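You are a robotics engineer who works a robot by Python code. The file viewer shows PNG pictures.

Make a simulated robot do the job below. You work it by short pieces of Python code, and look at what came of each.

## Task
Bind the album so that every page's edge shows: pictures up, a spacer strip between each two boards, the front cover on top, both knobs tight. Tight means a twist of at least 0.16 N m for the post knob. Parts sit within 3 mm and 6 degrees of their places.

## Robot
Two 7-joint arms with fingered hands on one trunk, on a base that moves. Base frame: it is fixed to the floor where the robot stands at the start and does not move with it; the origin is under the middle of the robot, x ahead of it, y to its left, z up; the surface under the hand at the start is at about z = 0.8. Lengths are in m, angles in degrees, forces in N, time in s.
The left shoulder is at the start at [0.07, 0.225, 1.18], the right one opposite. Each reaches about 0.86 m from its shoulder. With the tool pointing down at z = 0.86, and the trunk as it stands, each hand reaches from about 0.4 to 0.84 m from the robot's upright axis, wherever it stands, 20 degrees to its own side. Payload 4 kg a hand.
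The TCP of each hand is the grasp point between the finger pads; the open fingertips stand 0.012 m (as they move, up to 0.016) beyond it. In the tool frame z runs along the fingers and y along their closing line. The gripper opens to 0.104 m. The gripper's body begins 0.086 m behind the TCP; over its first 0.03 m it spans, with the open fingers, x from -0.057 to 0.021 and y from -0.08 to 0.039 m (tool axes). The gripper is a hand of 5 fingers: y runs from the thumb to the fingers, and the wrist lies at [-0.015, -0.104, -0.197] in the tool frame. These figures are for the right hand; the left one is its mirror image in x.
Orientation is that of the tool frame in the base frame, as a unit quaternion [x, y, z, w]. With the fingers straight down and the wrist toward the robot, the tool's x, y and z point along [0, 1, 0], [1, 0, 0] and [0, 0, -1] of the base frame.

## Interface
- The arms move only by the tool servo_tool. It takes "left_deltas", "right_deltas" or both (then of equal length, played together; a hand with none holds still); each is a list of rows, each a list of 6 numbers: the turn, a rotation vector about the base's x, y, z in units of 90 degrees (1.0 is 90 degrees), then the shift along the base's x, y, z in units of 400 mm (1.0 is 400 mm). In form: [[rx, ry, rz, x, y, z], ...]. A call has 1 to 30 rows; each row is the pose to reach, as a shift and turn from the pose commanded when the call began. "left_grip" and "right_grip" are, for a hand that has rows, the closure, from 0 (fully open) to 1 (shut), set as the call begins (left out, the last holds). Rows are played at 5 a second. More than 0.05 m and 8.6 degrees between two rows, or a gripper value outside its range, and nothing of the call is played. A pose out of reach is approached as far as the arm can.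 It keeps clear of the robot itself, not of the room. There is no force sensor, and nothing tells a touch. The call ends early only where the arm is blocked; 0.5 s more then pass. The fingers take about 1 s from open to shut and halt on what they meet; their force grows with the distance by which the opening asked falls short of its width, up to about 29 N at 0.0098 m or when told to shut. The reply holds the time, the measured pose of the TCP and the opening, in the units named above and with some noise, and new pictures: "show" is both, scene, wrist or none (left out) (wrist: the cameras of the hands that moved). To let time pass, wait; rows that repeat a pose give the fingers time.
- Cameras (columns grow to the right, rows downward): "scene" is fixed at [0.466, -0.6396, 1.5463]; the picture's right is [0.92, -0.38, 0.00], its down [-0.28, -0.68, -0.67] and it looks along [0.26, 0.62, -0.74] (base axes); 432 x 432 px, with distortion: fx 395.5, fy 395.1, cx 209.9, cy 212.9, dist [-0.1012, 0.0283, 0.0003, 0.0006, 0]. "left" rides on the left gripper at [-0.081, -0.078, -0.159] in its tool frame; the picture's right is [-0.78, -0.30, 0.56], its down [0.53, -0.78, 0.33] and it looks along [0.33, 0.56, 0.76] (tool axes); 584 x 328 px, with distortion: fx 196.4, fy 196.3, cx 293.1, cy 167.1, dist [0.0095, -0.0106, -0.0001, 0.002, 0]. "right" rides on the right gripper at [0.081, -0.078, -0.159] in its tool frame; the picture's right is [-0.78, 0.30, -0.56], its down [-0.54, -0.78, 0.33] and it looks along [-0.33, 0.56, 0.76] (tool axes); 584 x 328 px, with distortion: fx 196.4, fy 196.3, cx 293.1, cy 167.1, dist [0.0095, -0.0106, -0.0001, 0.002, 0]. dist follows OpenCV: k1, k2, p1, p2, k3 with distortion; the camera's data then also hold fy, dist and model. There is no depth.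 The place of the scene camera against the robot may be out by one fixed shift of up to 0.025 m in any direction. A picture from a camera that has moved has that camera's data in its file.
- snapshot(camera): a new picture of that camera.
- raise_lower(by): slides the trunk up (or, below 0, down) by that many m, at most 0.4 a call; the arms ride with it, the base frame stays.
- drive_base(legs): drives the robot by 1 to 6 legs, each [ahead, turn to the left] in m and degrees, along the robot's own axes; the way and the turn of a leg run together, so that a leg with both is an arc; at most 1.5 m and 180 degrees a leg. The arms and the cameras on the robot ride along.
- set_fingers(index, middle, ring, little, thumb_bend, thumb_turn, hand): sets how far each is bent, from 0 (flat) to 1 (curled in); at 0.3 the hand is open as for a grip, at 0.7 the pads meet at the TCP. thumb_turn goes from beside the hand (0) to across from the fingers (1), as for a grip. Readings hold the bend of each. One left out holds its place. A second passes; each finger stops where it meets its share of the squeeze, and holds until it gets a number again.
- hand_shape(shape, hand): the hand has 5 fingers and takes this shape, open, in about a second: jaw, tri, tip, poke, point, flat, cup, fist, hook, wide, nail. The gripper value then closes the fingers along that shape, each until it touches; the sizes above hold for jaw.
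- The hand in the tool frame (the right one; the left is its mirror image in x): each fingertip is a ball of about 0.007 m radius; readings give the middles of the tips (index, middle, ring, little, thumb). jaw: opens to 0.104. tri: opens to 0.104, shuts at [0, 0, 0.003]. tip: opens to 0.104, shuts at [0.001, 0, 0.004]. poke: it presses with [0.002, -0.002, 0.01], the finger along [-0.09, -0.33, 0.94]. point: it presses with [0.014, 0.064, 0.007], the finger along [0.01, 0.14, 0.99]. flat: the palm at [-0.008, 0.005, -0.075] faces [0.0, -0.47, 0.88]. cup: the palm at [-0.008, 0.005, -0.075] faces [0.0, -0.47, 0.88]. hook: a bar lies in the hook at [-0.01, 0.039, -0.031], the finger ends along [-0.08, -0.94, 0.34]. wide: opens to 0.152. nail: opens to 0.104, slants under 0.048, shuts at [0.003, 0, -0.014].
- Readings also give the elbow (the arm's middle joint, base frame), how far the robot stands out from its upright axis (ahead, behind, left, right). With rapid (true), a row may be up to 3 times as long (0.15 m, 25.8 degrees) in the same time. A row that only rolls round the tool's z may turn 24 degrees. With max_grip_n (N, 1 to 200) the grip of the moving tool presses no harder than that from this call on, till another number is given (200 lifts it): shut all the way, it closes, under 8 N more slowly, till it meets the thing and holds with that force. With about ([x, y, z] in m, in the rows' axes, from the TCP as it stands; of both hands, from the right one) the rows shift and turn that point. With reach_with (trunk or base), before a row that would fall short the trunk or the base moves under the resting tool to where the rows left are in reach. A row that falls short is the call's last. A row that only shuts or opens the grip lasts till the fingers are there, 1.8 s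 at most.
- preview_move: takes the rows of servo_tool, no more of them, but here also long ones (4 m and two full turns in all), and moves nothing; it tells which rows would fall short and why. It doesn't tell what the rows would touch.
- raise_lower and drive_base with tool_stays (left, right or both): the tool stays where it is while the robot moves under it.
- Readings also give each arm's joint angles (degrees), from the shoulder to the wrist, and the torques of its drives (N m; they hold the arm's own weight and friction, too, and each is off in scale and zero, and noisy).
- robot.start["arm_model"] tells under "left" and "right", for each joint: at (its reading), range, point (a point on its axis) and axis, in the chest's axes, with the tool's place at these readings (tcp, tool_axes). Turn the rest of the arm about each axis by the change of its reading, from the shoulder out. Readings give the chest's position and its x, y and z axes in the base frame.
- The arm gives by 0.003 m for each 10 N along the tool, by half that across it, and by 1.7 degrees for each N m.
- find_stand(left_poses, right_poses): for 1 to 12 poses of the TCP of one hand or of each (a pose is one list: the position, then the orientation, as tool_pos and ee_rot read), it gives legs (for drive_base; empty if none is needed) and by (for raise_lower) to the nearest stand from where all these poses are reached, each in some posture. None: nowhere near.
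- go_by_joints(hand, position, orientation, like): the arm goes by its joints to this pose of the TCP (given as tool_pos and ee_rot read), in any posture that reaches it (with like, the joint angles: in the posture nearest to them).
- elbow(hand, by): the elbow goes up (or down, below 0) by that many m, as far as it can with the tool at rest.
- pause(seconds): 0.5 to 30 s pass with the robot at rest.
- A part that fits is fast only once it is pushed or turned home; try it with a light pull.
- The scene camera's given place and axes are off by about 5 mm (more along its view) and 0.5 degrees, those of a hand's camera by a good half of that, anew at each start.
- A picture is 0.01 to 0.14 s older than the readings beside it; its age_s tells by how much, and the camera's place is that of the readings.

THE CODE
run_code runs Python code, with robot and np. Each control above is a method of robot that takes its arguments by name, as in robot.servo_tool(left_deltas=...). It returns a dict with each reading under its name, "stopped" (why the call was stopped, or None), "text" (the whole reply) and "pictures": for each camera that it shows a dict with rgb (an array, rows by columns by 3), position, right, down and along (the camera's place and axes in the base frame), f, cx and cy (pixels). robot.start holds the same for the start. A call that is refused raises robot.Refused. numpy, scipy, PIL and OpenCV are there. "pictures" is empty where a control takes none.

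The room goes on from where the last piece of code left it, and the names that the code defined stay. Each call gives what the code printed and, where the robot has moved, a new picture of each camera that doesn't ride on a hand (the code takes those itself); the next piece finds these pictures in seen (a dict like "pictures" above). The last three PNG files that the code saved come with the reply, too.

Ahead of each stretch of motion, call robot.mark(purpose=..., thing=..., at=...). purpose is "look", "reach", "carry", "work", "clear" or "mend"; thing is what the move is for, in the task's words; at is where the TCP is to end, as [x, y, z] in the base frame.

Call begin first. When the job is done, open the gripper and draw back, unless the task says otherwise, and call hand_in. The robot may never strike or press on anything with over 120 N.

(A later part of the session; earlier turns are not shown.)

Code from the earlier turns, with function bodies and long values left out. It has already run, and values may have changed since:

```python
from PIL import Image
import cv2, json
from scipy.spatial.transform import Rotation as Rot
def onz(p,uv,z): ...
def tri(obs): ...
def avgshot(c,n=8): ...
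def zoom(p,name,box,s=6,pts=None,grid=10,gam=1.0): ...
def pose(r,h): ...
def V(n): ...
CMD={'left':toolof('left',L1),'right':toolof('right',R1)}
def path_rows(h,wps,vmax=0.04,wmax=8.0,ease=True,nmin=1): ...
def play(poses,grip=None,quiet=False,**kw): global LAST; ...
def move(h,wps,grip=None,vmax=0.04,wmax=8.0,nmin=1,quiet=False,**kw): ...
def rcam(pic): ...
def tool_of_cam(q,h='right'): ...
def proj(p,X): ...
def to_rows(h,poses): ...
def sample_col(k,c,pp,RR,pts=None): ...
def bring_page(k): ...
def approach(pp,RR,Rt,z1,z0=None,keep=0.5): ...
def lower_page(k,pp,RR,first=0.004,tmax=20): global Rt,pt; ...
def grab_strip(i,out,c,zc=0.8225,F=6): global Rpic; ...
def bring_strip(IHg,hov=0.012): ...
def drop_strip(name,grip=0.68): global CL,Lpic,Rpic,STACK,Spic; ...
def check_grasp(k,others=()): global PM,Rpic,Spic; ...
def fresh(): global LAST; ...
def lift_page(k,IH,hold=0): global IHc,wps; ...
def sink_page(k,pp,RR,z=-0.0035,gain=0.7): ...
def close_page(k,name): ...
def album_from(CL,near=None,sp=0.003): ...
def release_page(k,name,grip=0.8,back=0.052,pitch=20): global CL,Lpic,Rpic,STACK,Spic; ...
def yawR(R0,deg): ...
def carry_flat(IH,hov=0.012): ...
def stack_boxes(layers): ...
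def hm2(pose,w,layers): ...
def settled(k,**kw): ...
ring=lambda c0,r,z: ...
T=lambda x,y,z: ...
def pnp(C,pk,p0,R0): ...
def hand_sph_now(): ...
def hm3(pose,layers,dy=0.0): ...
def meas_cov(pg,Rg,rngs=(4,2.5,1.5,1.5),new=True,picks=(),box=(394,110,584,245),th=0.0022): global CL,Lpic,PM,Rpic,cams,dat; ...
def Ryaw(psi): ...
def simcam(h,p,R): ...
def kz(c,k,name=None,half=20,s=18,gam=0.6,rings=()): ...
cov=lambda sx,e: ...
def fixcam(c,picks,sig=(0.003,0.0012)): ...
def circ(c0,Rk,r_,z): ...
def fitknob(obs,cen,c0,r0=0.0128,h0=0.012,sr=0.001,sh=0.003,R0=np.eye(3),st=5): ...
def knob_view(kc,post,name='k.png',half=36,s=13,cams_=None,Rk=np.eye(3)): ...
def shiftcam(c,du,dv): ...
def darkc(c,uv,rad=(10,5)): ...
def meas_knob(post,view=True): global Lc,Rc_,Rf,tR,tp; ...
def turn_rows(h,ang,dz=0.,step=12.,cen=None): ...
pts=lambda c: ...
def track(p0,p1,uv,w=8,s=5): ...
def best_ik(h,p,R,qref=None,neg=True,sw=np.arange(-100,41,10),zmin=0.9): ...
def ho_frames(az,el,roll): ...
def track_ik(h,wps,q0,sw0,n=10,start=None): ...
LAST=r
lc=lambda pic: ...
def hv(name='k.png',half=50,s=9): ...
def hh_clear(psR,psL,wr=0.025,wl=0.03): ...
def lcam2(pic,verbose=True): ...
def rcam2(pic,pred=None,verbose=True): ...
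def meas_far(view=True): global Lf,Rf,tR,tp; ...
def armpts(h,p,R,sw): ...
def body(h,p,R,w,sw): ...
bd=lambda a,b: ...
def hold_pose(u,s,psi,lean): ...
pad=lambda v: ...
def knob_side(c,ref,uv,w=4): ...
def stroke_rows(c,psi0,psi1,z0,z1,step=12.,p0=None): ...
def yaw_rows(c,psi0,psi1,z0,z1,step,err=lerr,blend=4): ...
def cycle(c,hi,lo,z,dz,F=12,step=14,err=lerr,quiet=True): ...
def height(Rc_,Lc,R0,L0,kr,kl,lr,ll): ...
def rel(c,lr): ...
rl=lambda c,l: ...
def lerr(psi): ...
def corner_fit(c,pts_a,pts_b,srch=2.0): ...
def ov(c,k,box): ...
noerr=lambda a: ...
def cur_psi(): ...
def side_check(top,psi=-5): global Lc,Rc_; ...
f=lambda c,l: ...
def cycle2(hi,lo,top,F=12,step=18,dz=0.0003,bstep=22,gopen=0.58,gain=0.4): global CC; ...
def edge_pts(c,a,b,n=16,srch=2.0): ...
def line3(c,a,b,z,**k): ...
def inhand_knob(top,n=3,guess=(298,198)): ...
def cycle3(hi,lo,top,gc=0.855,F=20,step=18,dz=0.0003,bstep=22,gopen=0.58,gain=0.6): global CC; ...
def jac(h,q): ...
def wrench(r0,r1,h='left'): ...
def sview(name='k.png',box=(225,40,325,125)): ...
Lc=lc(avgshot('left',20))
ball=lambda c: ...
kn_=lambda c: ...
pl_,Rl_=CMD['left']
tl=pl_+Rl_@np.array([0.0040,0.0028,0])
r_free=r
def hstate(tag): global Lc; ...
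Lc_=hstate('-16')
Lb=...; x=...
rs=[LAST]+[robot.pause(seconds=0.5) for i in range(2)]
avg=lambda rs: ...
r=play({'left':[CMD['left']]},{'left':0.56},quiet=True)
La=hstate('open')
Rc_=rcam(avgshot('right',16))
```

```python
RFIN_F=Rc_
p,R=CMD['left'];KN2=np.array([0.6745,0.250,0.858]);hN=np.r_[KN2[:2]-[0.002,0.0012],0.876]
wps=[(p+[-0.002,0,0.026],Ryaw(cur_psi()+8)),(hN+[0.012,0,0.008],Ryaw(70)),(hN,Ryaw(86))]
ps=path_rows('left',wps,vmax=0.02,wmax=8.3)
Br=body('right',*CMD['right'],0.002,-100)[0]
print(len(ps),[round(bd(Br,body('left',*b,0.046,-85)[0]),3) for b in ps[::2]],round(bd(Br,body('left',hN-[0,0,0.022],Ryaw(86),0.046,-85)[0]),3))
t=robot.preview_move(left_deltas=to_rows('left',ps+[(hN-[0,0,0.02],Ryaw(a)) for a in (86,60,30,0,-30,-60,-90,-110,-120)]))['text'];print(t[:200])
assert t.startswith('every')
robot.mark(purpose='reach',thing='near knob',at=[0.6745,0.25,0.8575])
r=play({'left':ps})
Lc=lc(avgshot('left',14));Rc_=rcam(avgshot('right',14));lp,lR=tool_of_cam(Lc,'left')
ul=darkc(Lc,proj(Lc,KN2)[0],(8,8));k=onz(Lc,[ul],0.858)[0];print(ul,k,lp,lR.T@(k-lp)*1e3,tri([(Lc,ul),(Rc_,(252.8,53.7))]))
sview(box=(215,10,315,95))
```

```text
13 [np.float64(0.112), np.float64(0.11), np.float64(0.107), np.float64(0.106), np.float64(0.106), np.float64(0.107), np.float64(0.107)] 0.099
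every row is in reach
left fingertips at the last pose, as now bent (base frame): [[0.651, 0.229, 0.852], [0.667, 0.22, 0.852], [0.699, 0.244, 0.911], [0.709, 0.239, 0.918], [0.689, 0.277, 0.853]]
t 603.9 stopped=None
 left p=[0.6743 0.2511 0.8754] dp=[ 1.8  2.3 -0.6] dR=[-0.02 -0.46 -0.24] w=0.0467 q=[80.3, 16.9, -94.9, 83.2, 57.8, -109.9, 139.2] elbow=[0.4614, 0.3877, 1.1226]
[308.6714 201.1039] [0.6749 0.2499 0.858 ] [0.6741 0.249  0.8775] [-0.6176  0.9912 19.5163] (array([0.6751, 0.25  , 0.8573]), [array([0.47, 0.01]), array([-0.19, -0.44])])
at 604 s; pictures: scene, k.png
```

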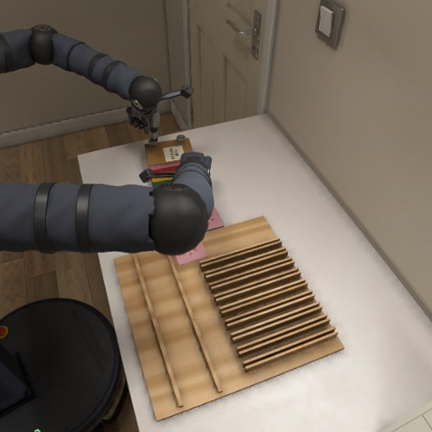

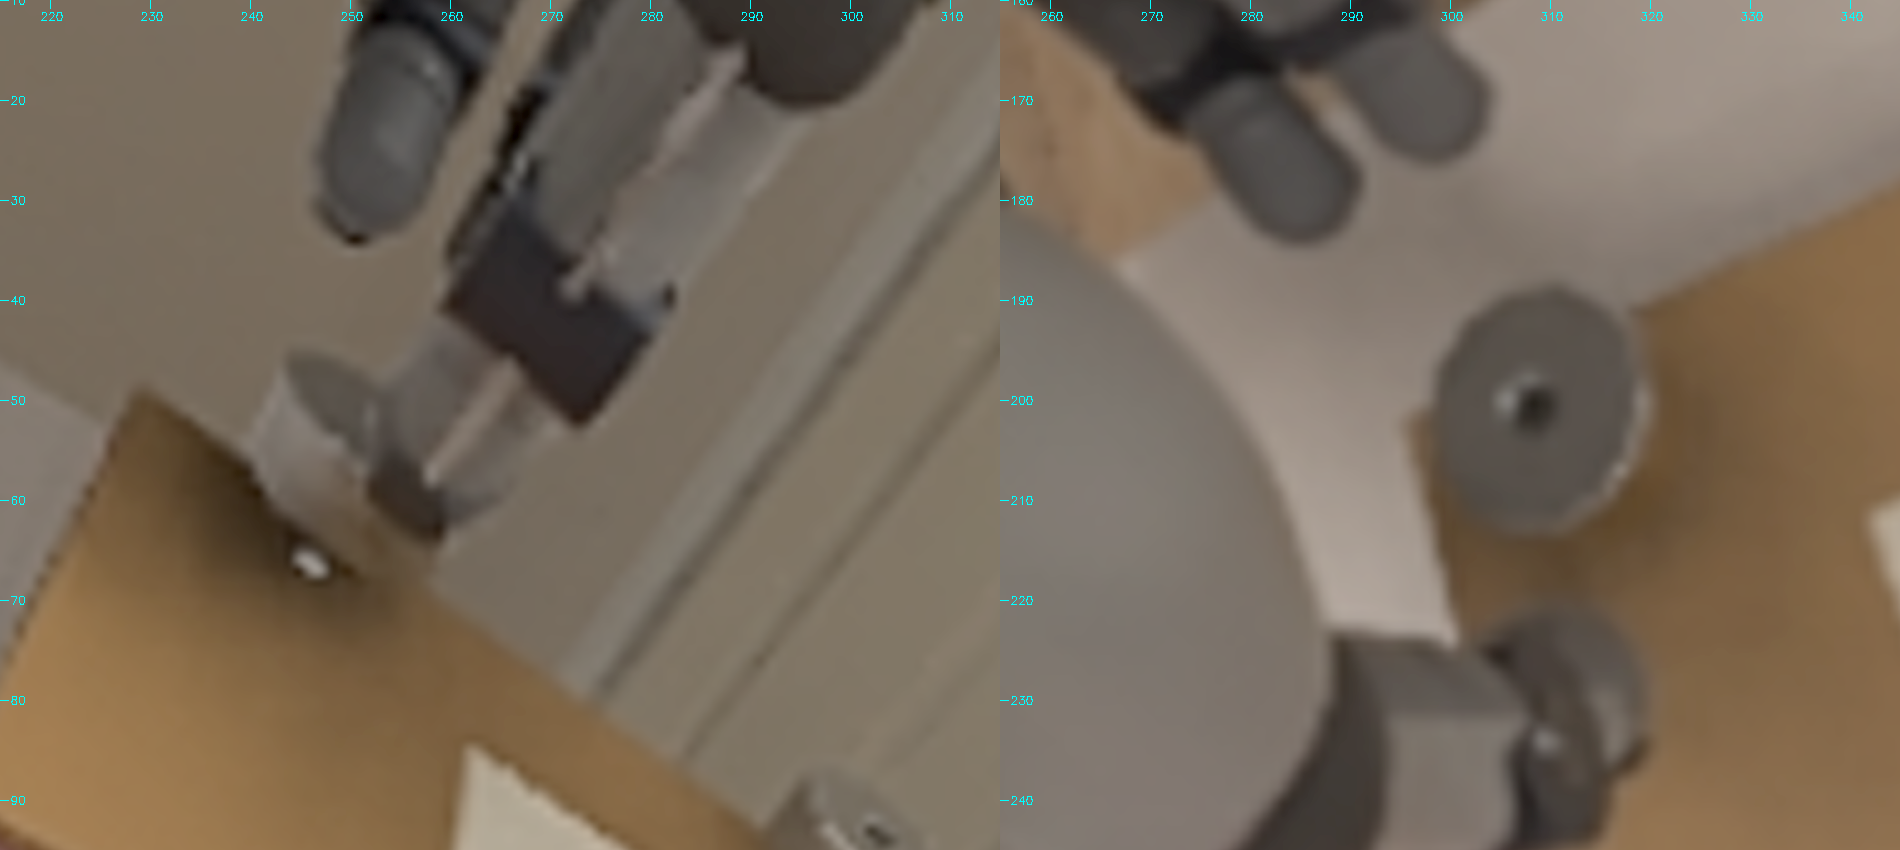

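```python
TOP=0.8580;CC=np.array([0.6734,0.2490,0]);TURN=42
def cycle4(hi,lo,top,gc=0.855,F=14,step=19,bstep=22,gopen=0.58):
    global TURN
    z=top-0.0007;dz=(hi-lo)/360*0.001
    if LAST['left_grip_width']<0.03 or abs(cur_psi()-hi)>5:
        held=LAST['left_grip_width']<0.03
        ps=([CMD['left']] if held else [])+yaw_rows(CC,cur_psi(),hi,CMD['left'][0][2],z,bstep,noerr)
        r=play({'left':ps},{'left':gopen},quiet=True)
    hi=cur_psi();r0=LAST;k,off,lp,lR=inhand_knob(top)
    assert np.linalg.norm(off)<0.0055,off
    r=play({'left':[CMD['left']]},{'left':gc},quiet=True,max_grip_n=F);w0=r['left_grip_width']
    r=play({'left':yaw_rows(CC,hi,lo,z,z-dz,step,noerr)},quiet=True);p_=pose(r,'left')[0];TURN+=hi-lo
    c=lc(avgshot('left',3));ul=darkc(c,(298,198),(9,9))
    print('t %.0f turn %.0f knob'%(r['t'],TURN),k[:2].round(4),'off',(off[:2]*1e3).round(1),'z %.4f'%lp[2],'| end px',ul.round(1),'dp',((p_-CMD['left'][0])*1e3).round(1),'dRz %.2f'%np.degrees(Rot.from_matrix(pose(r,'left')[1]@CMD['left'][1].T).as_rotvec())[2],'w %.4f %.4f'%(w0,r['left_grip_width']),r['left_joint angles'],'\n   q7 tq %.2f -> %.2f'%(r0['left_joint torques'][6],r['left_joint torques'][6]),r['left_joint torques'][:6],'tips',[(np.array(r['left_fingertips'][i])*1e3).round(1).tolist() for i in (0,1,4)],'R',r['right_tool_pos'],r['right_joint torques'][:3])
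    return r,ul
r=move('left',[(np.r_[CC[:2]+0.0005*Ryaw(84)[:2,1],TOP-0.0007],Ryaw(84))],vmax=0.0042,quiet=True)
robot.mark(purpose='work',thing='screw the near knob down, clockwise',at=[0.675,0.25,0.854])
for k_ in range(3):
    r,ul=cycle4(82,-118,TOP);TOP-=0.00055
    if r['left_grip_width']<0.0135 or np.linalg.norm(ul-(297.5,197.5))>4.5: print('check');break
Lc=lc(avgshot('left',10));Rc_=rcam(avgshot('right',12));sview(box=(215,25,315,110))
```

```text
t 611 turn 244 knob [0.6753 0.2501] off [ 1.4 -0.6] z 0.8579 | end px [301.  202.7] dp [ 0.1 -0.3 -0.9] dRz 0.23 w 0.0199 0.0175 [79.2, 22.9, -93.4, 53.7, 123.2, -85.1, -103.5] 
   q7 tq 0.23 -> 0.25 [18.93, 0.65, 4.23, -0.55, 0.62, -0.27] tips [[-8.6, 15.4, 3.8], [8.9, 13.9, 3.9], [1.3, -17.8, 2.9]] R [0.7224, 0.0811, 0.8255] [13.29, 0.27, 3.53]
check
at 611 s; pictures: scene, k.png
```

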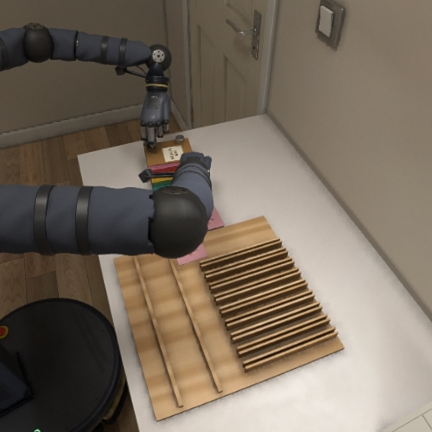

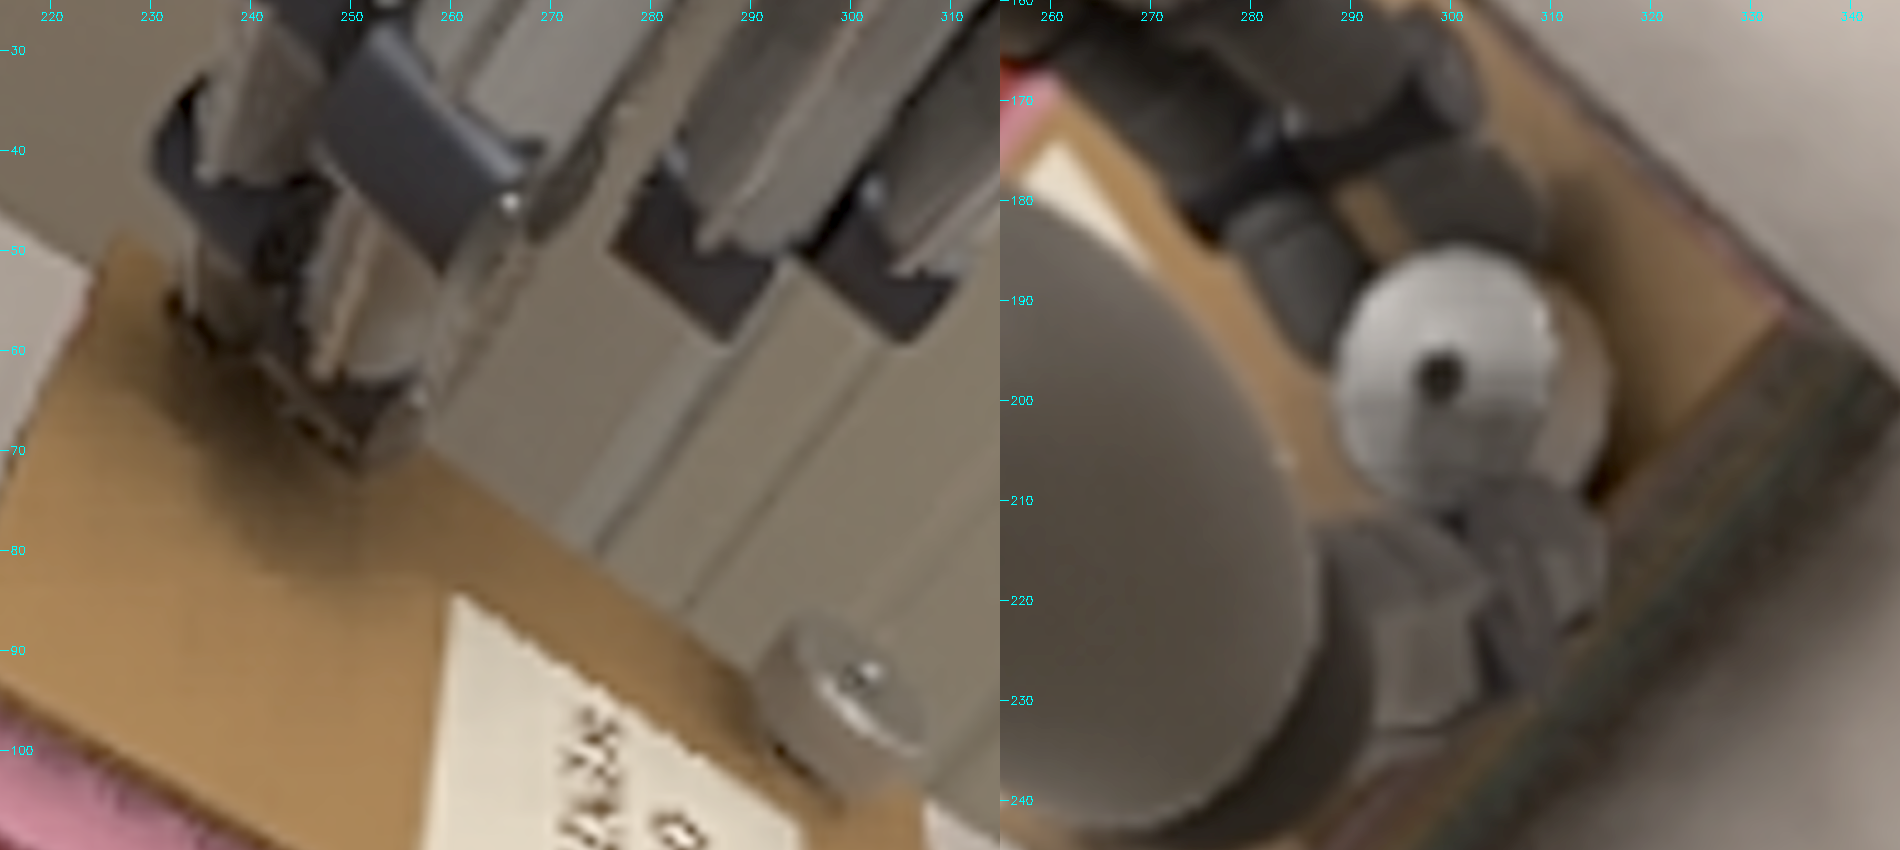

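```python
def darkc(c,uv,rad=(10,5)):
    u,v=int(round(uv[0])),int(round(uv[1]));a,b=rad
    G=c['rgb'][v-b-5:v+b+6,u-a-5:u+a+6].astype(np.float32).mean(2);G=np.log(cv2.resize(G,None,fx=4,fy=4,interpolation=cv2.INTER_CUBIC).clip(5,255))
    D=cv2.GaussianBlur(G,(0,0),14)-cv2.GaussianBlur(G,(0,0),5);D=D[20:-20,20:-20];yy,xx=np.mgrid[:D.shape[0],:D.shape[1]]
    D=D*np.exp(-(((xx-D.shape[1]/2)/(4*a))**2+((yy-D.shape[0]/2)/(4*b))**2)/2);j,i=np.unravel_index(D.argmax(),D.shape)
    w=np.clip(D-0.6*D.max(),0,None)*((xx-i)**2+(yy-j)**2<12**2)
    return (np.array([(w*xx).sum(),(w*yy).sum()])/w.sum()+.5)/4-.5+[u-a,v-b]
print(darkc(Lc,(298,198),(9,9)))
CC=CC+[0.0005,0.0002,0]
for k_ in range(5):
    r,ul=cycle4(82,-118,TOP);TOP-=0.00055
    if r['left_grip_width']<0.0135 or np.linalg.norm(ul-(297.5,197.5))>4.5 or r['left_joint torques'][6]<0.0: print('check');break
Lc=lc(avgshot('left',10));Rc_=rcam(avgshot('right',12));sview(box=(215,25,315,110))
```

```text
[298.9409 197.818 ]
t 622 turn 444 knob [0.6732 0.2505] off [-1.8 -0.2] z 0.8580 | end px [297.6 198.9] dp [1.9 0.8 0.5] dRz 0.12 w 0.0190 0.0183 [80.5, 22.4, -96.1, 52.9, 125.6, -84.7, -104.5] 
   q7 tq 0.18 -> 0.21 [20.62, -1.07, 5.24, 0.03, 1.7, 0.01] tips [[-10.1, 14.7, 4.7], [8.8, 14.0, 2.3], [0.8, -19.3, 2.3]] R [0.722, 0.0822, 0.8249] [13.27, 0.45, 3.64]
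t 633 turn 644 knob [0.6757 0.2498] off [0.8 0.9] z 0.8564 | end px [297.1 197.3] dp [ 1.6  1.9 -0.4] dRz -0.02 w 0.0199 0.0201 [80.2, 22.3, -96.1, 52.6, 125.7, -84.8, -105.0] 
   q7 tq 0.19 -> 0.18 [19.41, -2.3, 5.19, 0.6, 2.13, 0.2] tips [[-7.8, 15.3, 3.2], [9.8, 16.0, 3.0], [-0.2, -17.2, 2.8]] R [0.7218, 0.082, 0.8251] [12.74, -0.11, 3.99]
t 645 turn 844 knob [0.6733 0.2499] off [-0.9 -0.9] z 0.8567 | end px [297.8 197.2] dp [ 1.1  0.5 -0.9] dRz -0.02 w 0.0208 0.0219 [80.1, 22.3, -96.0, 52.6, 125.4, -84.8, -104.7] 
   q7 tq 0.29 -> 0.28 [18.93, 0.02, 4.25, -0.54, 0.83, -0.51] tips [[-8.4, 16.3, 3.3], [9.4, 14.0, 2.7], [0.2, -17.2, 1.8]] R [0.7217, 0.0818, 0.8251] [12.65, 0.63, 3.47]
t 656 turn 1044 knob [0.6736 0.2496] off [-1.1  0.2] z 0.8560 | end px [295.7 198.4] dp [ 0.6  2.7 -0.1] dRz 0.23 w 0.0204 0.0205 [80.3, 22.7, -96.6, 53.2, 125.8, -84.2, -104.8] 
   q7 tq 0.17 -> 0.18 [19.43, -2.29, 4.75, -0.09, 1.48, -0.02] tips [[-8.2, 13.0, 3.5], [10.1, 16.2, 3.0], [0.2, -17.5, 1.8]] R [0.7216, 0.0825, 0.8254] [13.65, 0.33, 3.74]
t 669 turn 1244 knob [0.6759 0.25  ] off [ 0.1 -1.1] z 0.8550 | end px [298.4 197. ] dp [0.6 0.7 0.5] dRz 0.12 w 0.0195 0.0184 [79.8, 22.6, -95.2, 53.2, 124.7, -84.6, -104.5] 
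   q7 tq 0.20 -> 0.26 [19.45, 0.35, 4.4, -0.81, 0.74, -0.33] tips [[-9.5, 15.3, 3.5], [8.8, 13.6, 4.1], [0.1, -16.4, 2.4]] R [0.7218, 0.082, 0.825] [12.98, 0.08, 4.01]
at 669 s; pictures: scene, k.png
```

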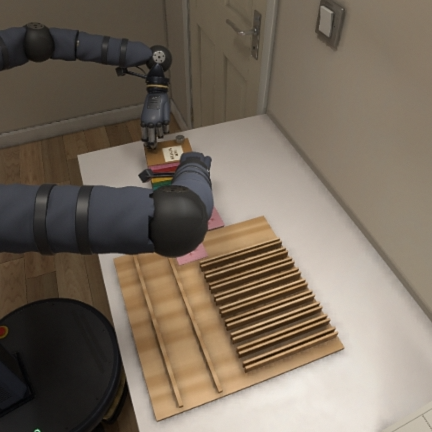

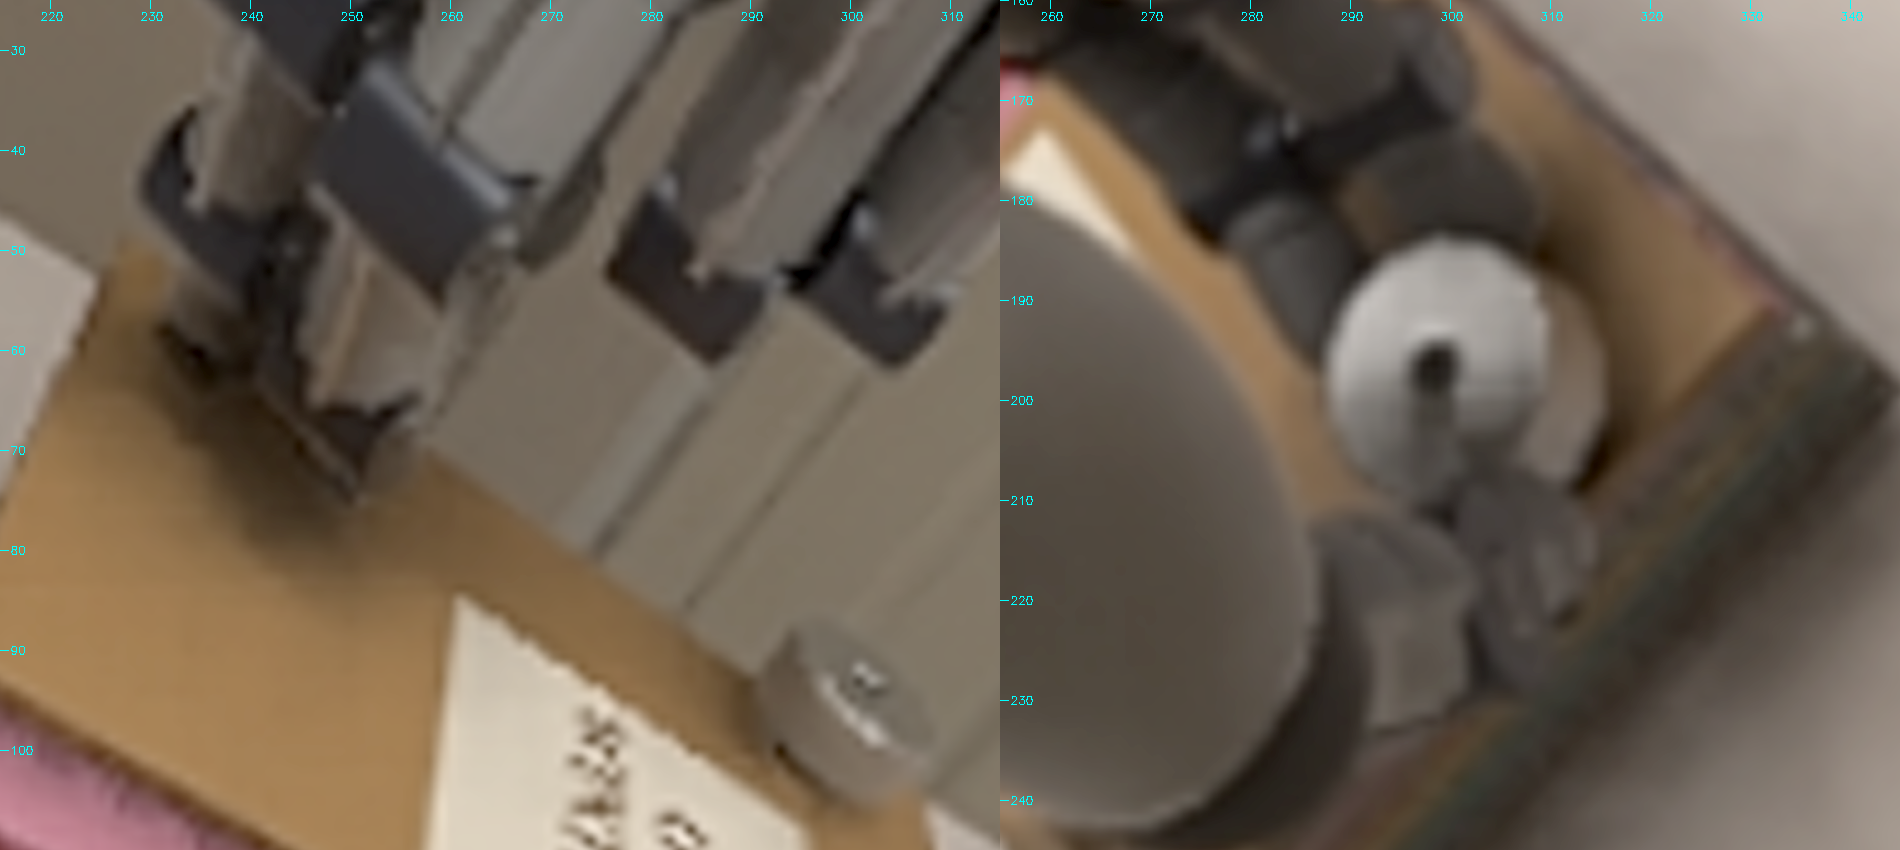

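```python
TOP=0.8548;z=TOP-0.0009
r=play({'left':[CMD['left']]+yaw_rows(CC,cur_psi(),82,CMD['left'][0][2],z,22,noerr)},{'left':0.58},quiet=True);r_free=r
k,off,lp,lR=inhand_knob(TOP);print(k,off*1e3,lp,r['left_joint torques']);assert np.linalg.norm(off)<0.005
r=play({'left':[CMD['left']]},{'left':0.9},quiet=True,max_grip_n=22)
r=play({'left':yaw_rows(CC,82,-58,z,z-0.0003,18,noerr)},quiet=True);TURN+=140
def tq_state():
    r=LAST;c=lc(avgshot('left',3));ul=darkc(c,(298,198),(9,9));dz_=np.degrees(Rot.from_matrix(pose(r,'left')[1]@CMD['left'][1].T).as_rotvec())[2]
    print('turn %.0f psi %.0f px'%(TURN,cur_psi()),ul.round(1),'dp',((pose(r,'left')[0]-CMD['left'][0])*1e3).round(1),'dRz %.2f'%dz_,'w',r['left_grip_width'],'tips x',[round(r['left_fingertips'][i][0]*1e3,1) for i in (0,1,4)],r['left_joint torques'])
    return r['left_joint torques'][6],dz_,ul
t7,dz_,ul=tq_state()
while cur_psi()>-110 and t7>0.03 and dz_<0.45 and np.linalg.norm(ul-(297.5,197.5))<3.5:
    a=cur_psi();r=play({'left':yaw_rows(CC,a,a-20,CMD['left'][0][2],CMD['left'][0][2],10,noerr)},quiet=True);TURN+=20;t7,dz_,ul=tq_state()
Lc=lc(avgshot('left',10));Rc_=rcam(avgshot('right',12));sview(box=(215,25,315,110))
```

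```text
[0.6732 0.2498 0.8548] [-1.6179 -1.8101  0.    ] [0.6748 0.2516 0.8543] [18.58, -1.53, 4.75, -0.54, -0.61, -0.52, 0.18]
turn 1384 psi -58 px [295.8 199.1] dp [ 0.3  0.5 -0.4] dRz -0.06 w 0.0164 tips x [-8.7, 9.4, 0.4] [16.9, 1.4, 5.04, -2.02, -0.21, 0.42, 0.14]
turn 1404 psi -78 px [295.  200.1] dp [ 0.4  2.7 -0.6] dRz -0.18 w 0.0161 tips x [-8.0, 10.6, 1.9] [17.91, -0.54, 5.72, -1.2, 0.83, 0.48, 0.16]
at 680 s; pictures: scene, k.png
```

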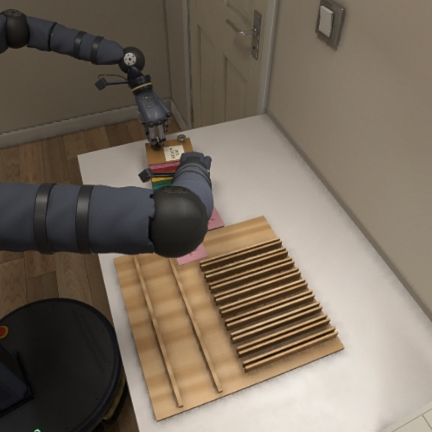

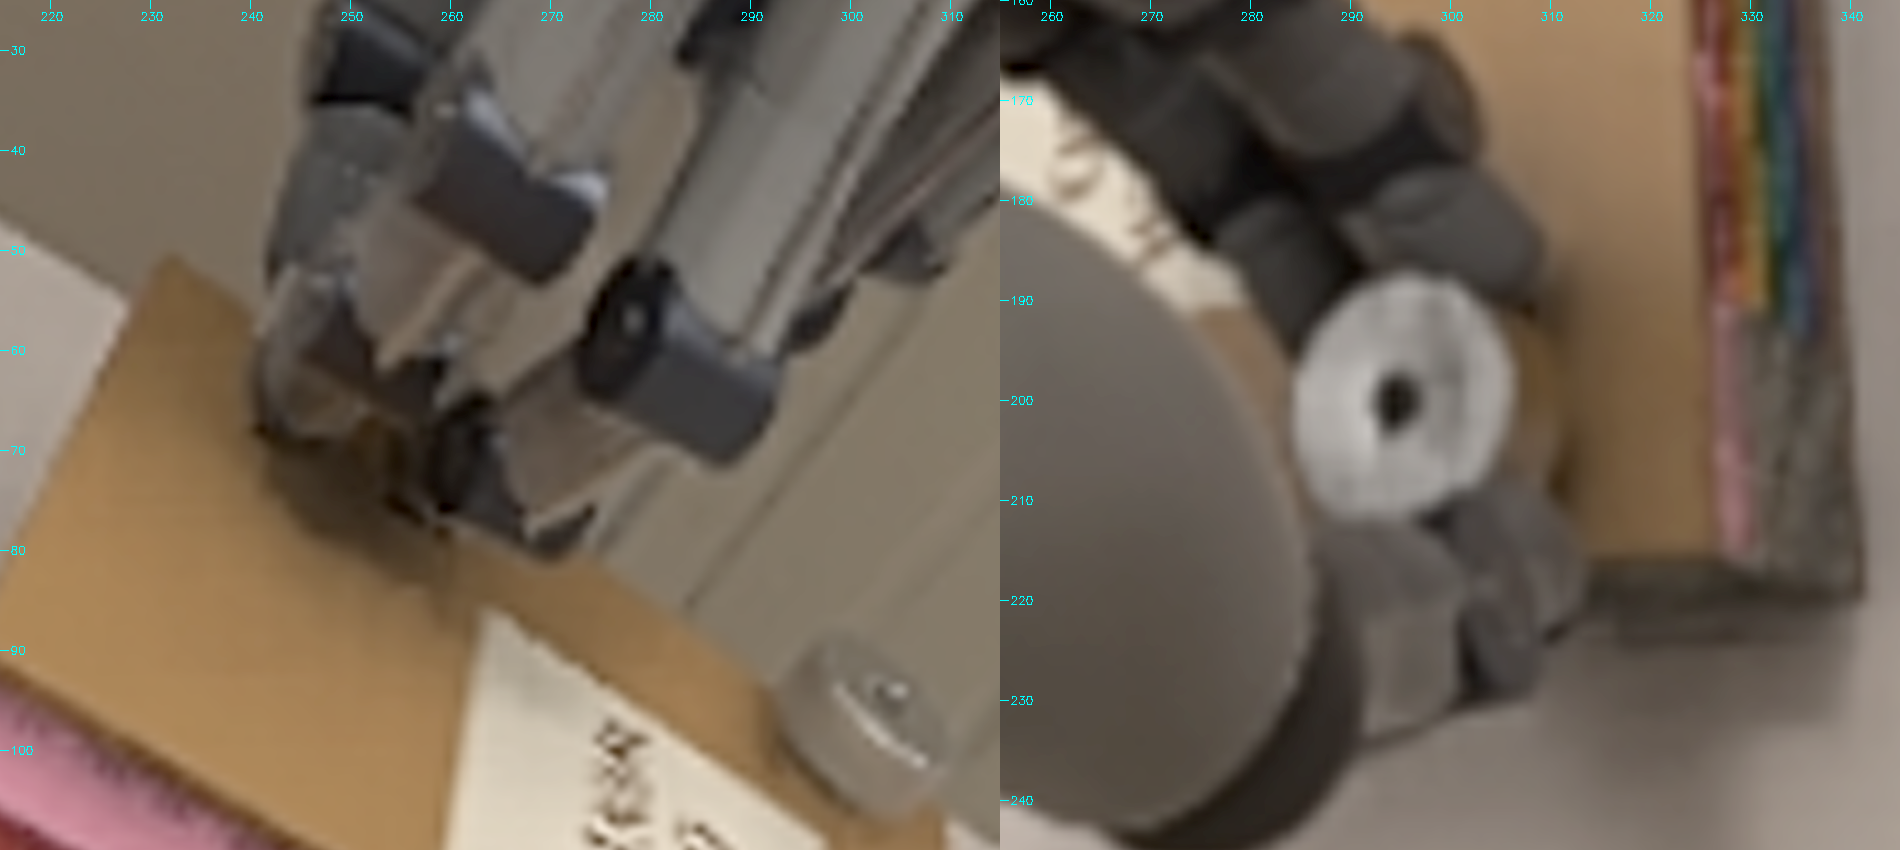

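```python
TOP=0.8546;z=0.8537
CC=CC+[0.002,0,0]
r=play({'left':[CMD['left']]+yaw_rows(CC,cur_psi(),45,CMD['left'][0][2],z,20,noerr)},{'left':0.58},quiet=True);r_free=r
hstate('free');k,off,lp,lR=inhand_knob(TOP,8);print(k,off*1e3,lp,lR.T@off*1e3)
Rc_=rcam(avgshot('right',20));sview(box=(215,25,315,110))
```

```text
free knob px [295.3 195.8] dp [2.  0.1 0.1] dR [ 0.06 -0.15 -0.18] w 0.0444 tips [[-7.8, 29.8, 4.4], [9.0, 29.4, 3.6], [-0.1, -30.7, 3.6]] [16.88, -0.25, 5.37, -0.33, -0.83, -0.26, 0.2] R [0.7229, 0.081, 0.8241] [13.97, 0.34, 4.59, -0.26]
[0.6787 0.2531 0.8546] [1.1654 3.908  0.    ] [0.6775 0.2492 0.8536] [1.942  3.5859 0.0002]
at 686 s; pictures: scene, k.png
```

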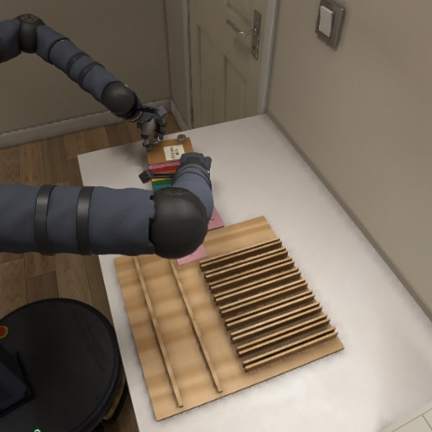

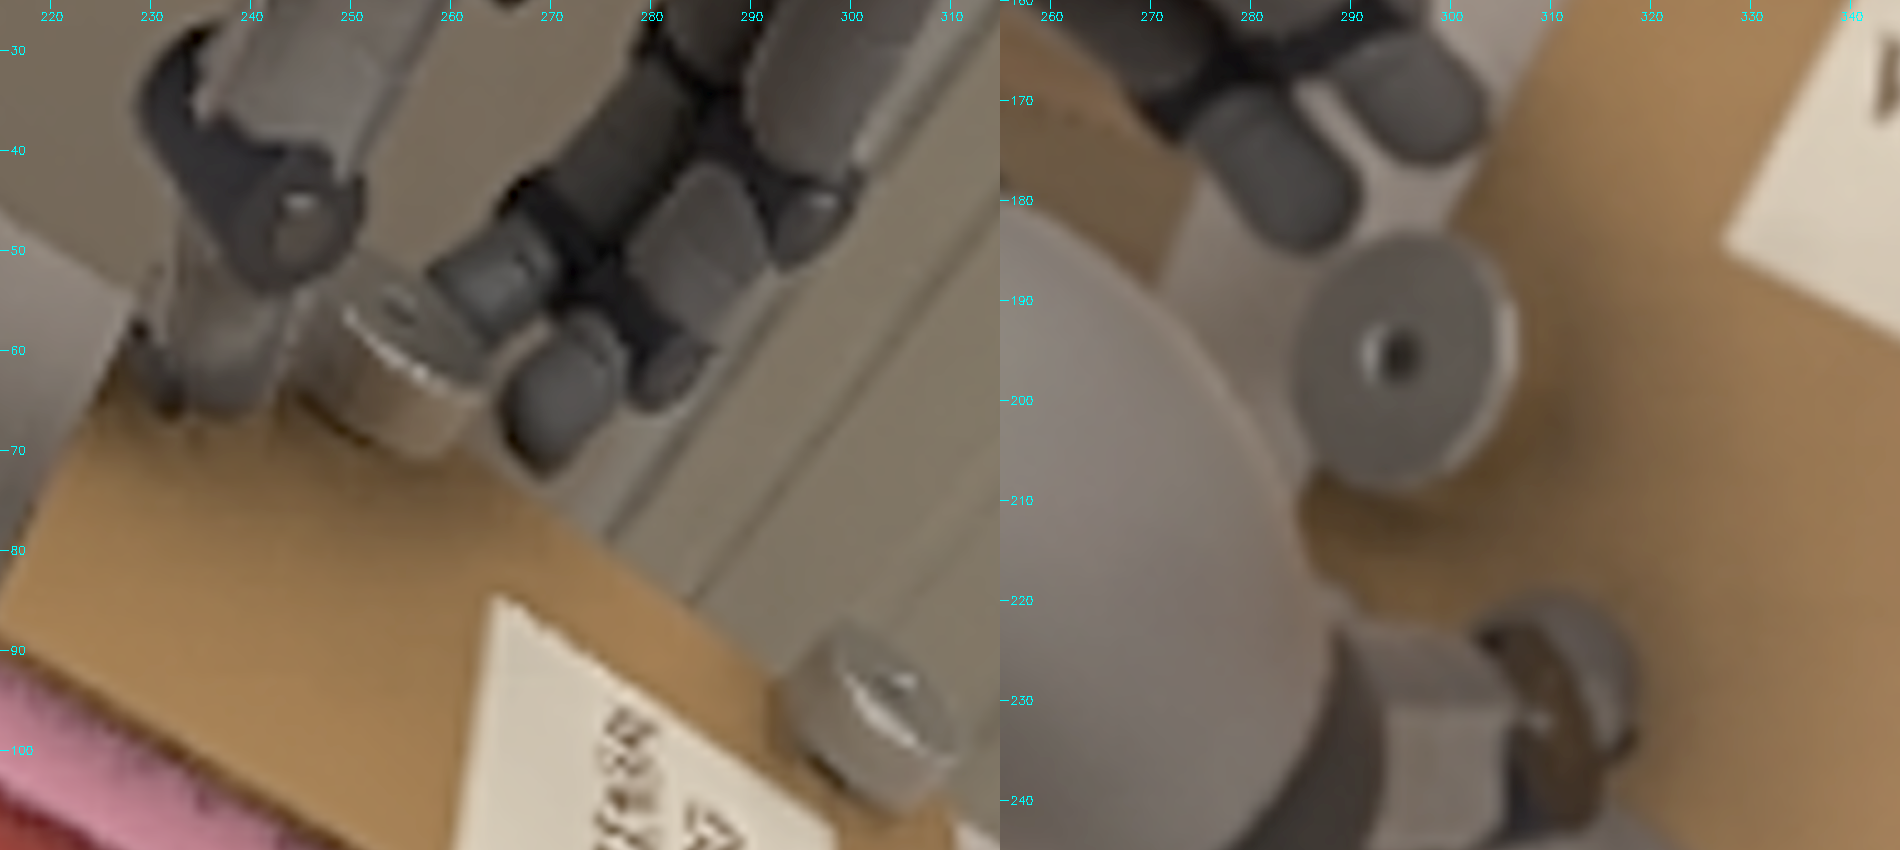

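```python
pl_,Rl_=CMD['left'];tl=pl_+Rl_@np.array([0.001,0.0018,0])
robot.mark(purpose='work',thing='tighten the near knob',at=[float(x) for x in tl])
r=move('left',[(tl,Rl_)],vmax=0.002,nmin=2,quiet=True);r_free=r;hstate('free')
r=play({'left':[CMD['left']]},{'left':0.9},quiet=True,max_grip_n=24);hstate('closed');x=wrench(r_free,r);ims=[Lc]
while cur_psi()>-50:
    st=-20 if x[5]>-0.12 else -10
    r=play({'left':turn_rows('left',st,step=7)},quiet=True);TURN-=st;hstate('turn %.0f psi %.0f'%(TURN,cur_psi()));x=wrench(r_free,r);ims.append(Lc)
    if x[5]<-0.33 or r['left_grip_width']<0.0135 or np.linalg.norm(darkc(Lc,(297,198),(8,8))-(297,197.5))>4.5: break
Image.fromarray(np.hstack([zoom(c,None,(265,160,345,245),6,gam=0.7,grid=10) for c in ims[-4:]])).save('k.png')
```

```text
free knob px [297.2 196.8] dp [ 0.7 -0.3  0.9] dR [ 0.06 -0.15 -0.18] w 0.0444 tips [[-7.8, 29.8, 4.4], [9.0, 29.4, 3.6], [-0.1, -30.7, 3.6]] [17.2, -0.28, 5.46, -0.04, -0.83, -0.36, 0.2] R [0.7226, 0.0808, 0.824] [14.19, 0.38, 4.38, -0.6]
closed knob px [297.5 196.8] dp [ 0.7 -0.   0.4] dR [ 0.06 -0.15 -0.18] w 0.0172 tips [[-8.2, 16.3, 3.9], [9.2, 15.1, 3.6], [-0.1, -16.1, 2.4]] [17.8, -0.9, 5.94, 0.15, -0.95, 0.04, 0.28] R [0.7229, 0.0808, 0.8241] [13.61, 0.57, 4.48, -0.09]
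  dtq [ 0.6  -0.62  0.48  0.19 -0.12  0.4   0.08] F [ 1.1 -1.4  0.3] Mz 0.02 +- 0.08
turn 1424 psi 25 knob px [297.9 196.8] dp [1.9 0.9 0.5] dR [0. 0. 0.] w 0.0175 tips [[-8.2, 16.3, 3.9], [7.9, 13.5, 3.5], [-1.0, -17.2, 2.6]] [17.23, -1.28, 6.24, 0.37, -0.99, 0.72, 0.27] R [0.7217, 0.0811, 0.823] [13.85, -0.3, 5.24, -0.25]
  dtq [ 0.03 -1.    0.78  0.41 -0.16  1.08  0.07] F [ 3.  -3.1 -1.5] Mz -0.11 +- 0.08
turn 1444 psi 5 knob px [297.4 196.8] dp [1.6 1.1 0.6] dR [-0.24 -0.09 -0.06] w 0.0169 tips [[-8.2, 16.3, 3.9], [10.3, 13.9, 2.2], [-0.4, -16.3, 2.1]] [15.94, -0.81, 5.56, -0.92, -1.03, 0.37, 0.24] R [0.7214, 0.0813, 0.8235] [13.56, 0.0, 4.83, 0.06]
  dtq [-1.26 -0.53  0.1  -0.88 -0.2   0.73  0.04] F [ 5.1 -2.  -4.7] Mz -0.09 +- 0.08
turn 1464 psi -15 knob px [297.3 197.1] dp [2.1 1.3 0.6] dR [-0.16  0.02  0.21] w 0.0173 tips [[-8.2, 16.3, 3.9], [10.3, 13.9, 2.2], [0.4, -16.6, 2.7]] [16.61, -2.04, 6.35, -0.45, -0.53, 1.24, 0.29] R [0.7225, 0.0818, 0.8244] [13.99, 0.51, 4.6, 0.15]
  dtq [-0.59 -1.76  0.89 -0.41  0.3   1.6   0.09] F [ 5.7 -5.2 -3.8] Mz -0.12 +- 0.08
turn 1474 psi -25 knob px [297.2 196.9] dp [ 2.1  1.5 -0.5] dR [ 0.06 -0.1   0.25] w 0.0173 tips [[-8.2, 16.3, 3.9], [10.3, 13.9, 2.2], [0.4, -16.6, 2.7]] [17.08, -0.53, 5.94, -0.58, -0.17, 0.88, 0.19] R [0.7225, 0.0817, 0.8245] [14.28, -0.17, 4.07, 0.06]
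  dtq [-0.12 -0.25  0.48 -0.54  0.66  1.24 -0.01] F [ 2.7 -2.9 -1.3] Mz -0.14 +- 0.08
turn 1484 psi -35 knob px [297.3 196.8] dp [-0.9  1.3 -1.2] dR [ 0.1   0.05 -0.23] w 0.0172 tips [[-8.2, 16.3, 3.9], [10.4, 13.9, 4.3], [0.4, -16.6, 2.7]] [16.23, -1.49, 5.55, -0.76, -0.04, 0.91, 0.31] R [0.7223, 0.0819, 0.824] [13.83, 0.19, 4.6, -0.67]
  dtq [-0.97 -1.21  0.09 -0.72  0.79  1.27  0.11] F [ 5.  -4.4 -4.2] Mz 0.05 +- 0.09
turn 1504 psi -55 knob px [298.1 196.8] dp [ 0.6  2.1 -0.6] dR [0.   0.   0.02] w 0.0168 tips [[-9.1, 15.0, 2.9], [8.9, 14.9, 4.1], [-0.1, -16.9, 2.1]] [17.03, -1.43, 6.28, -0.99, 0.4, 1.52, 0.3] R [0.7222, 0.0815, 0.8239] [14.38, -0.35, 4.47, -0.03]
  dtq [-0.17 -1.15  0.82 -0.95  1.23  1.88  0.1 ] F [ 6.6 -5.1 -2.9] Mz 0.17 +- 0.09
at 700 s; pictures: scene, k.png
```

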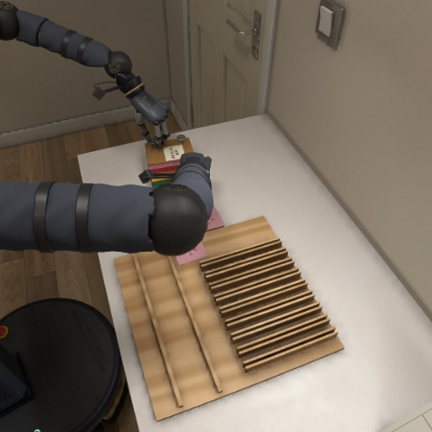

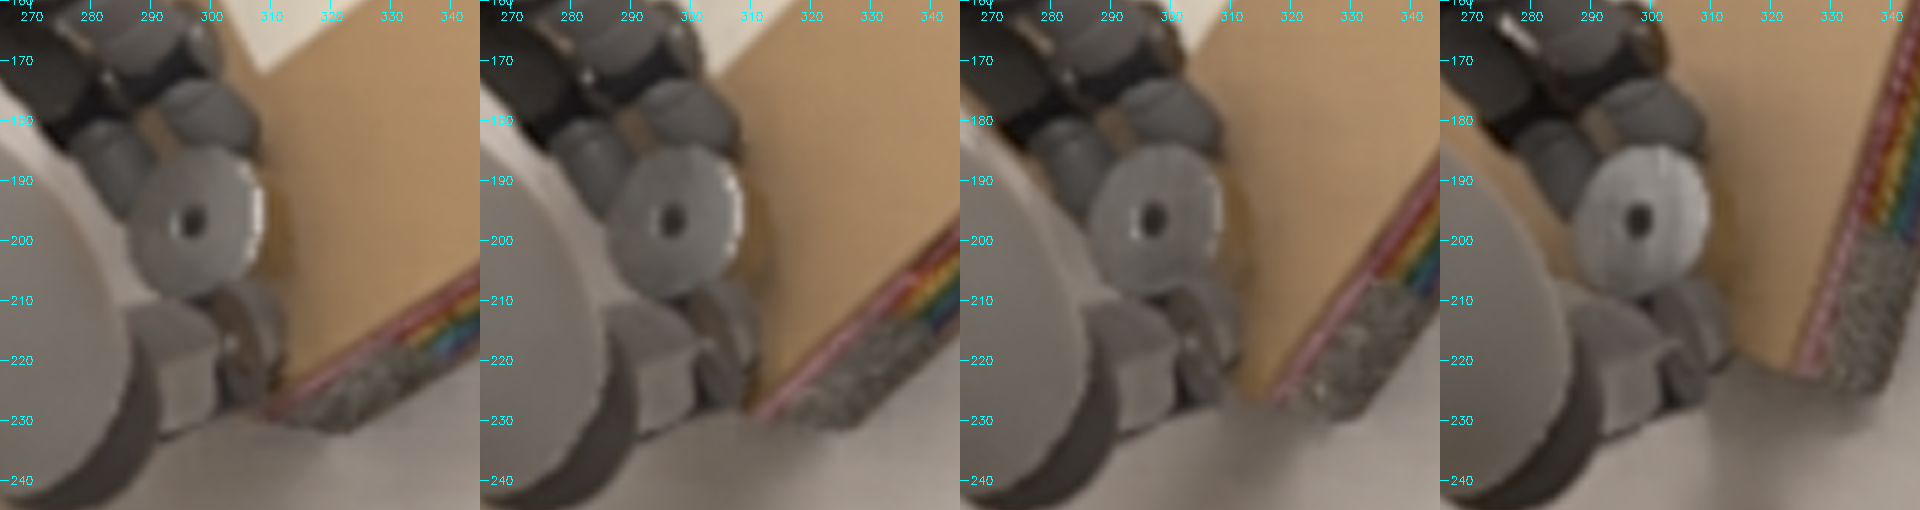

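```python
CC=CMD['left'][0]*[1,1,0]-0.0005*CMD['left'][1][:,1]*[1,1,0];z=CMD['left'][0][2]
r=play({'left':[CMD['left']]+yaw_rows(CC,cur_psi(),62,z,z,20,noerr)},{'left':0.58},quiet=True);r_free=r;hstate('free')
assert np.linalg.norm(darkc(Lc,(297,198),(8,8))-(297.3,197.2))<3.5
r=play({'left':[CMD['left']]},{'left':0.9},quiet=True,max_grip_n=24);ims=[Lc];st=-40
while cur_psi()>-55:
    r=play({'left':turn_rows('left',st,step=10)},quiet=True);TURN-=st;hstate('turn %.0f psi %.0f'%(TURN,cur_psi()));ims.append(Lc)
    t7=r['left_joint torques'][6]
    if t7<-0.04 or r['left_grip_width']<0.0135 or np.linalg.norm(darkc(Lc,(297,198),(8,8))-(297,197.5))>4.5: break
    st=-20 if t7>0.14 else -10
Image.fromarray(np.hstack([zoom(c,None,(265,160,345,245),6,gam=0.7,grid=10) for c in ims[-4:]])).save('k.png')
```

```text
free knob px [298.4 198.4] dp [ 0.6 -0.2  1.8] dR [-0.08 -0.33 -0.02] w 0.0443 tips [[-7.7, 28.3, 3.8], [9.6, 29.1, 3.8], [0.1, -30.1, 2.9]] [17.83, -1.29, 5.29, -0.34, -0.69, -0.53, 0.19] R [0.7224, 0.0816, 0.8242] [14.56, -0.17, 4.16, 0.12]
turn 1544 psi 22 knob px [298.3 196.7] dp [ 1.4  1.5 -0.3] dR [-0.16 -0.03  0.02] w 0.0184 tips [[-9.0, 14.8, 2.9], [9.7, 14.5, 2.9], [0.7, -15.4, 1.9]] [17.59, -0.69, 6.37, -0.53, -1.44, 0.0, 0.27] R [0.7225, 0.0821, 0.8244] [14.29, 1.19, 4.42, -0.14]
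turn 1564 psi 2 knob px [297.6 197. ] dp [ 1.1  1.  -0.5] dR [ 0.08  0.08 -0.06] w 0.0183 tips [[-10.0, 14.9, 3.5], [9.7, 14.5, 2.9], [1.6, -15.7, 1.7]] [18.12, -1.13, 6.67, -0.26, -0.97, 1.04, 0.27] R [0.7225, 0.0822, 0.8244] [14.1, 0.75, 4.44, -0.3]
turn 1584 psi -18 knob px [297.3 197.1] dp [ 3.2  0.7 -0.1] dR [0.09 0.07 0.02] w 0.0182 tips [[-9.8, 13.6, 3.3], [9.7, 14.5, 2.9], [1.0, -15.6, 2.0]] [17.36, -1.83, 6.38, 0.17, -0.3, 1.83, 0.3] R [0.7225, 0.082, 0.8244] [13.44, 0.36, 4.42, 0.11]
turn 1604 psi -38 knob px [297.7 196.9] dp [1.2 1.  0.3] dR [-0.1  -0.05  0.1 ] w 0.018 tips [[-9.8, 13.6, 3.3], [9.7, 14.5, 2.9], [0.5, -15.7, 1.9]] [16.28, -2.67, 6.54, -0.17, 0.56, 1.64, 0.33] R [0.7225, 0.0819, 0.8241] [13.77, 0.37, 4.96, -0.25]
turn 1624 psi -58 knob px [298.  196.7] dp [0.8 1.3 0.6] dR [-0.14  0.08 -0.2 ] w 0.018 tips [[-9.5, 14.8, 3.2], [9.7, 14.5, 2.9], [0.5, -15.7, 1.9]] [18.1, -0.96, 6.8, -0.21, 1.0, 1.1, 0.29] R [0.7225, 0.082, 0.8244] [13.98, 0.39, 3.65, -0.21]
at 712 s; pictures: scene, k.png
```

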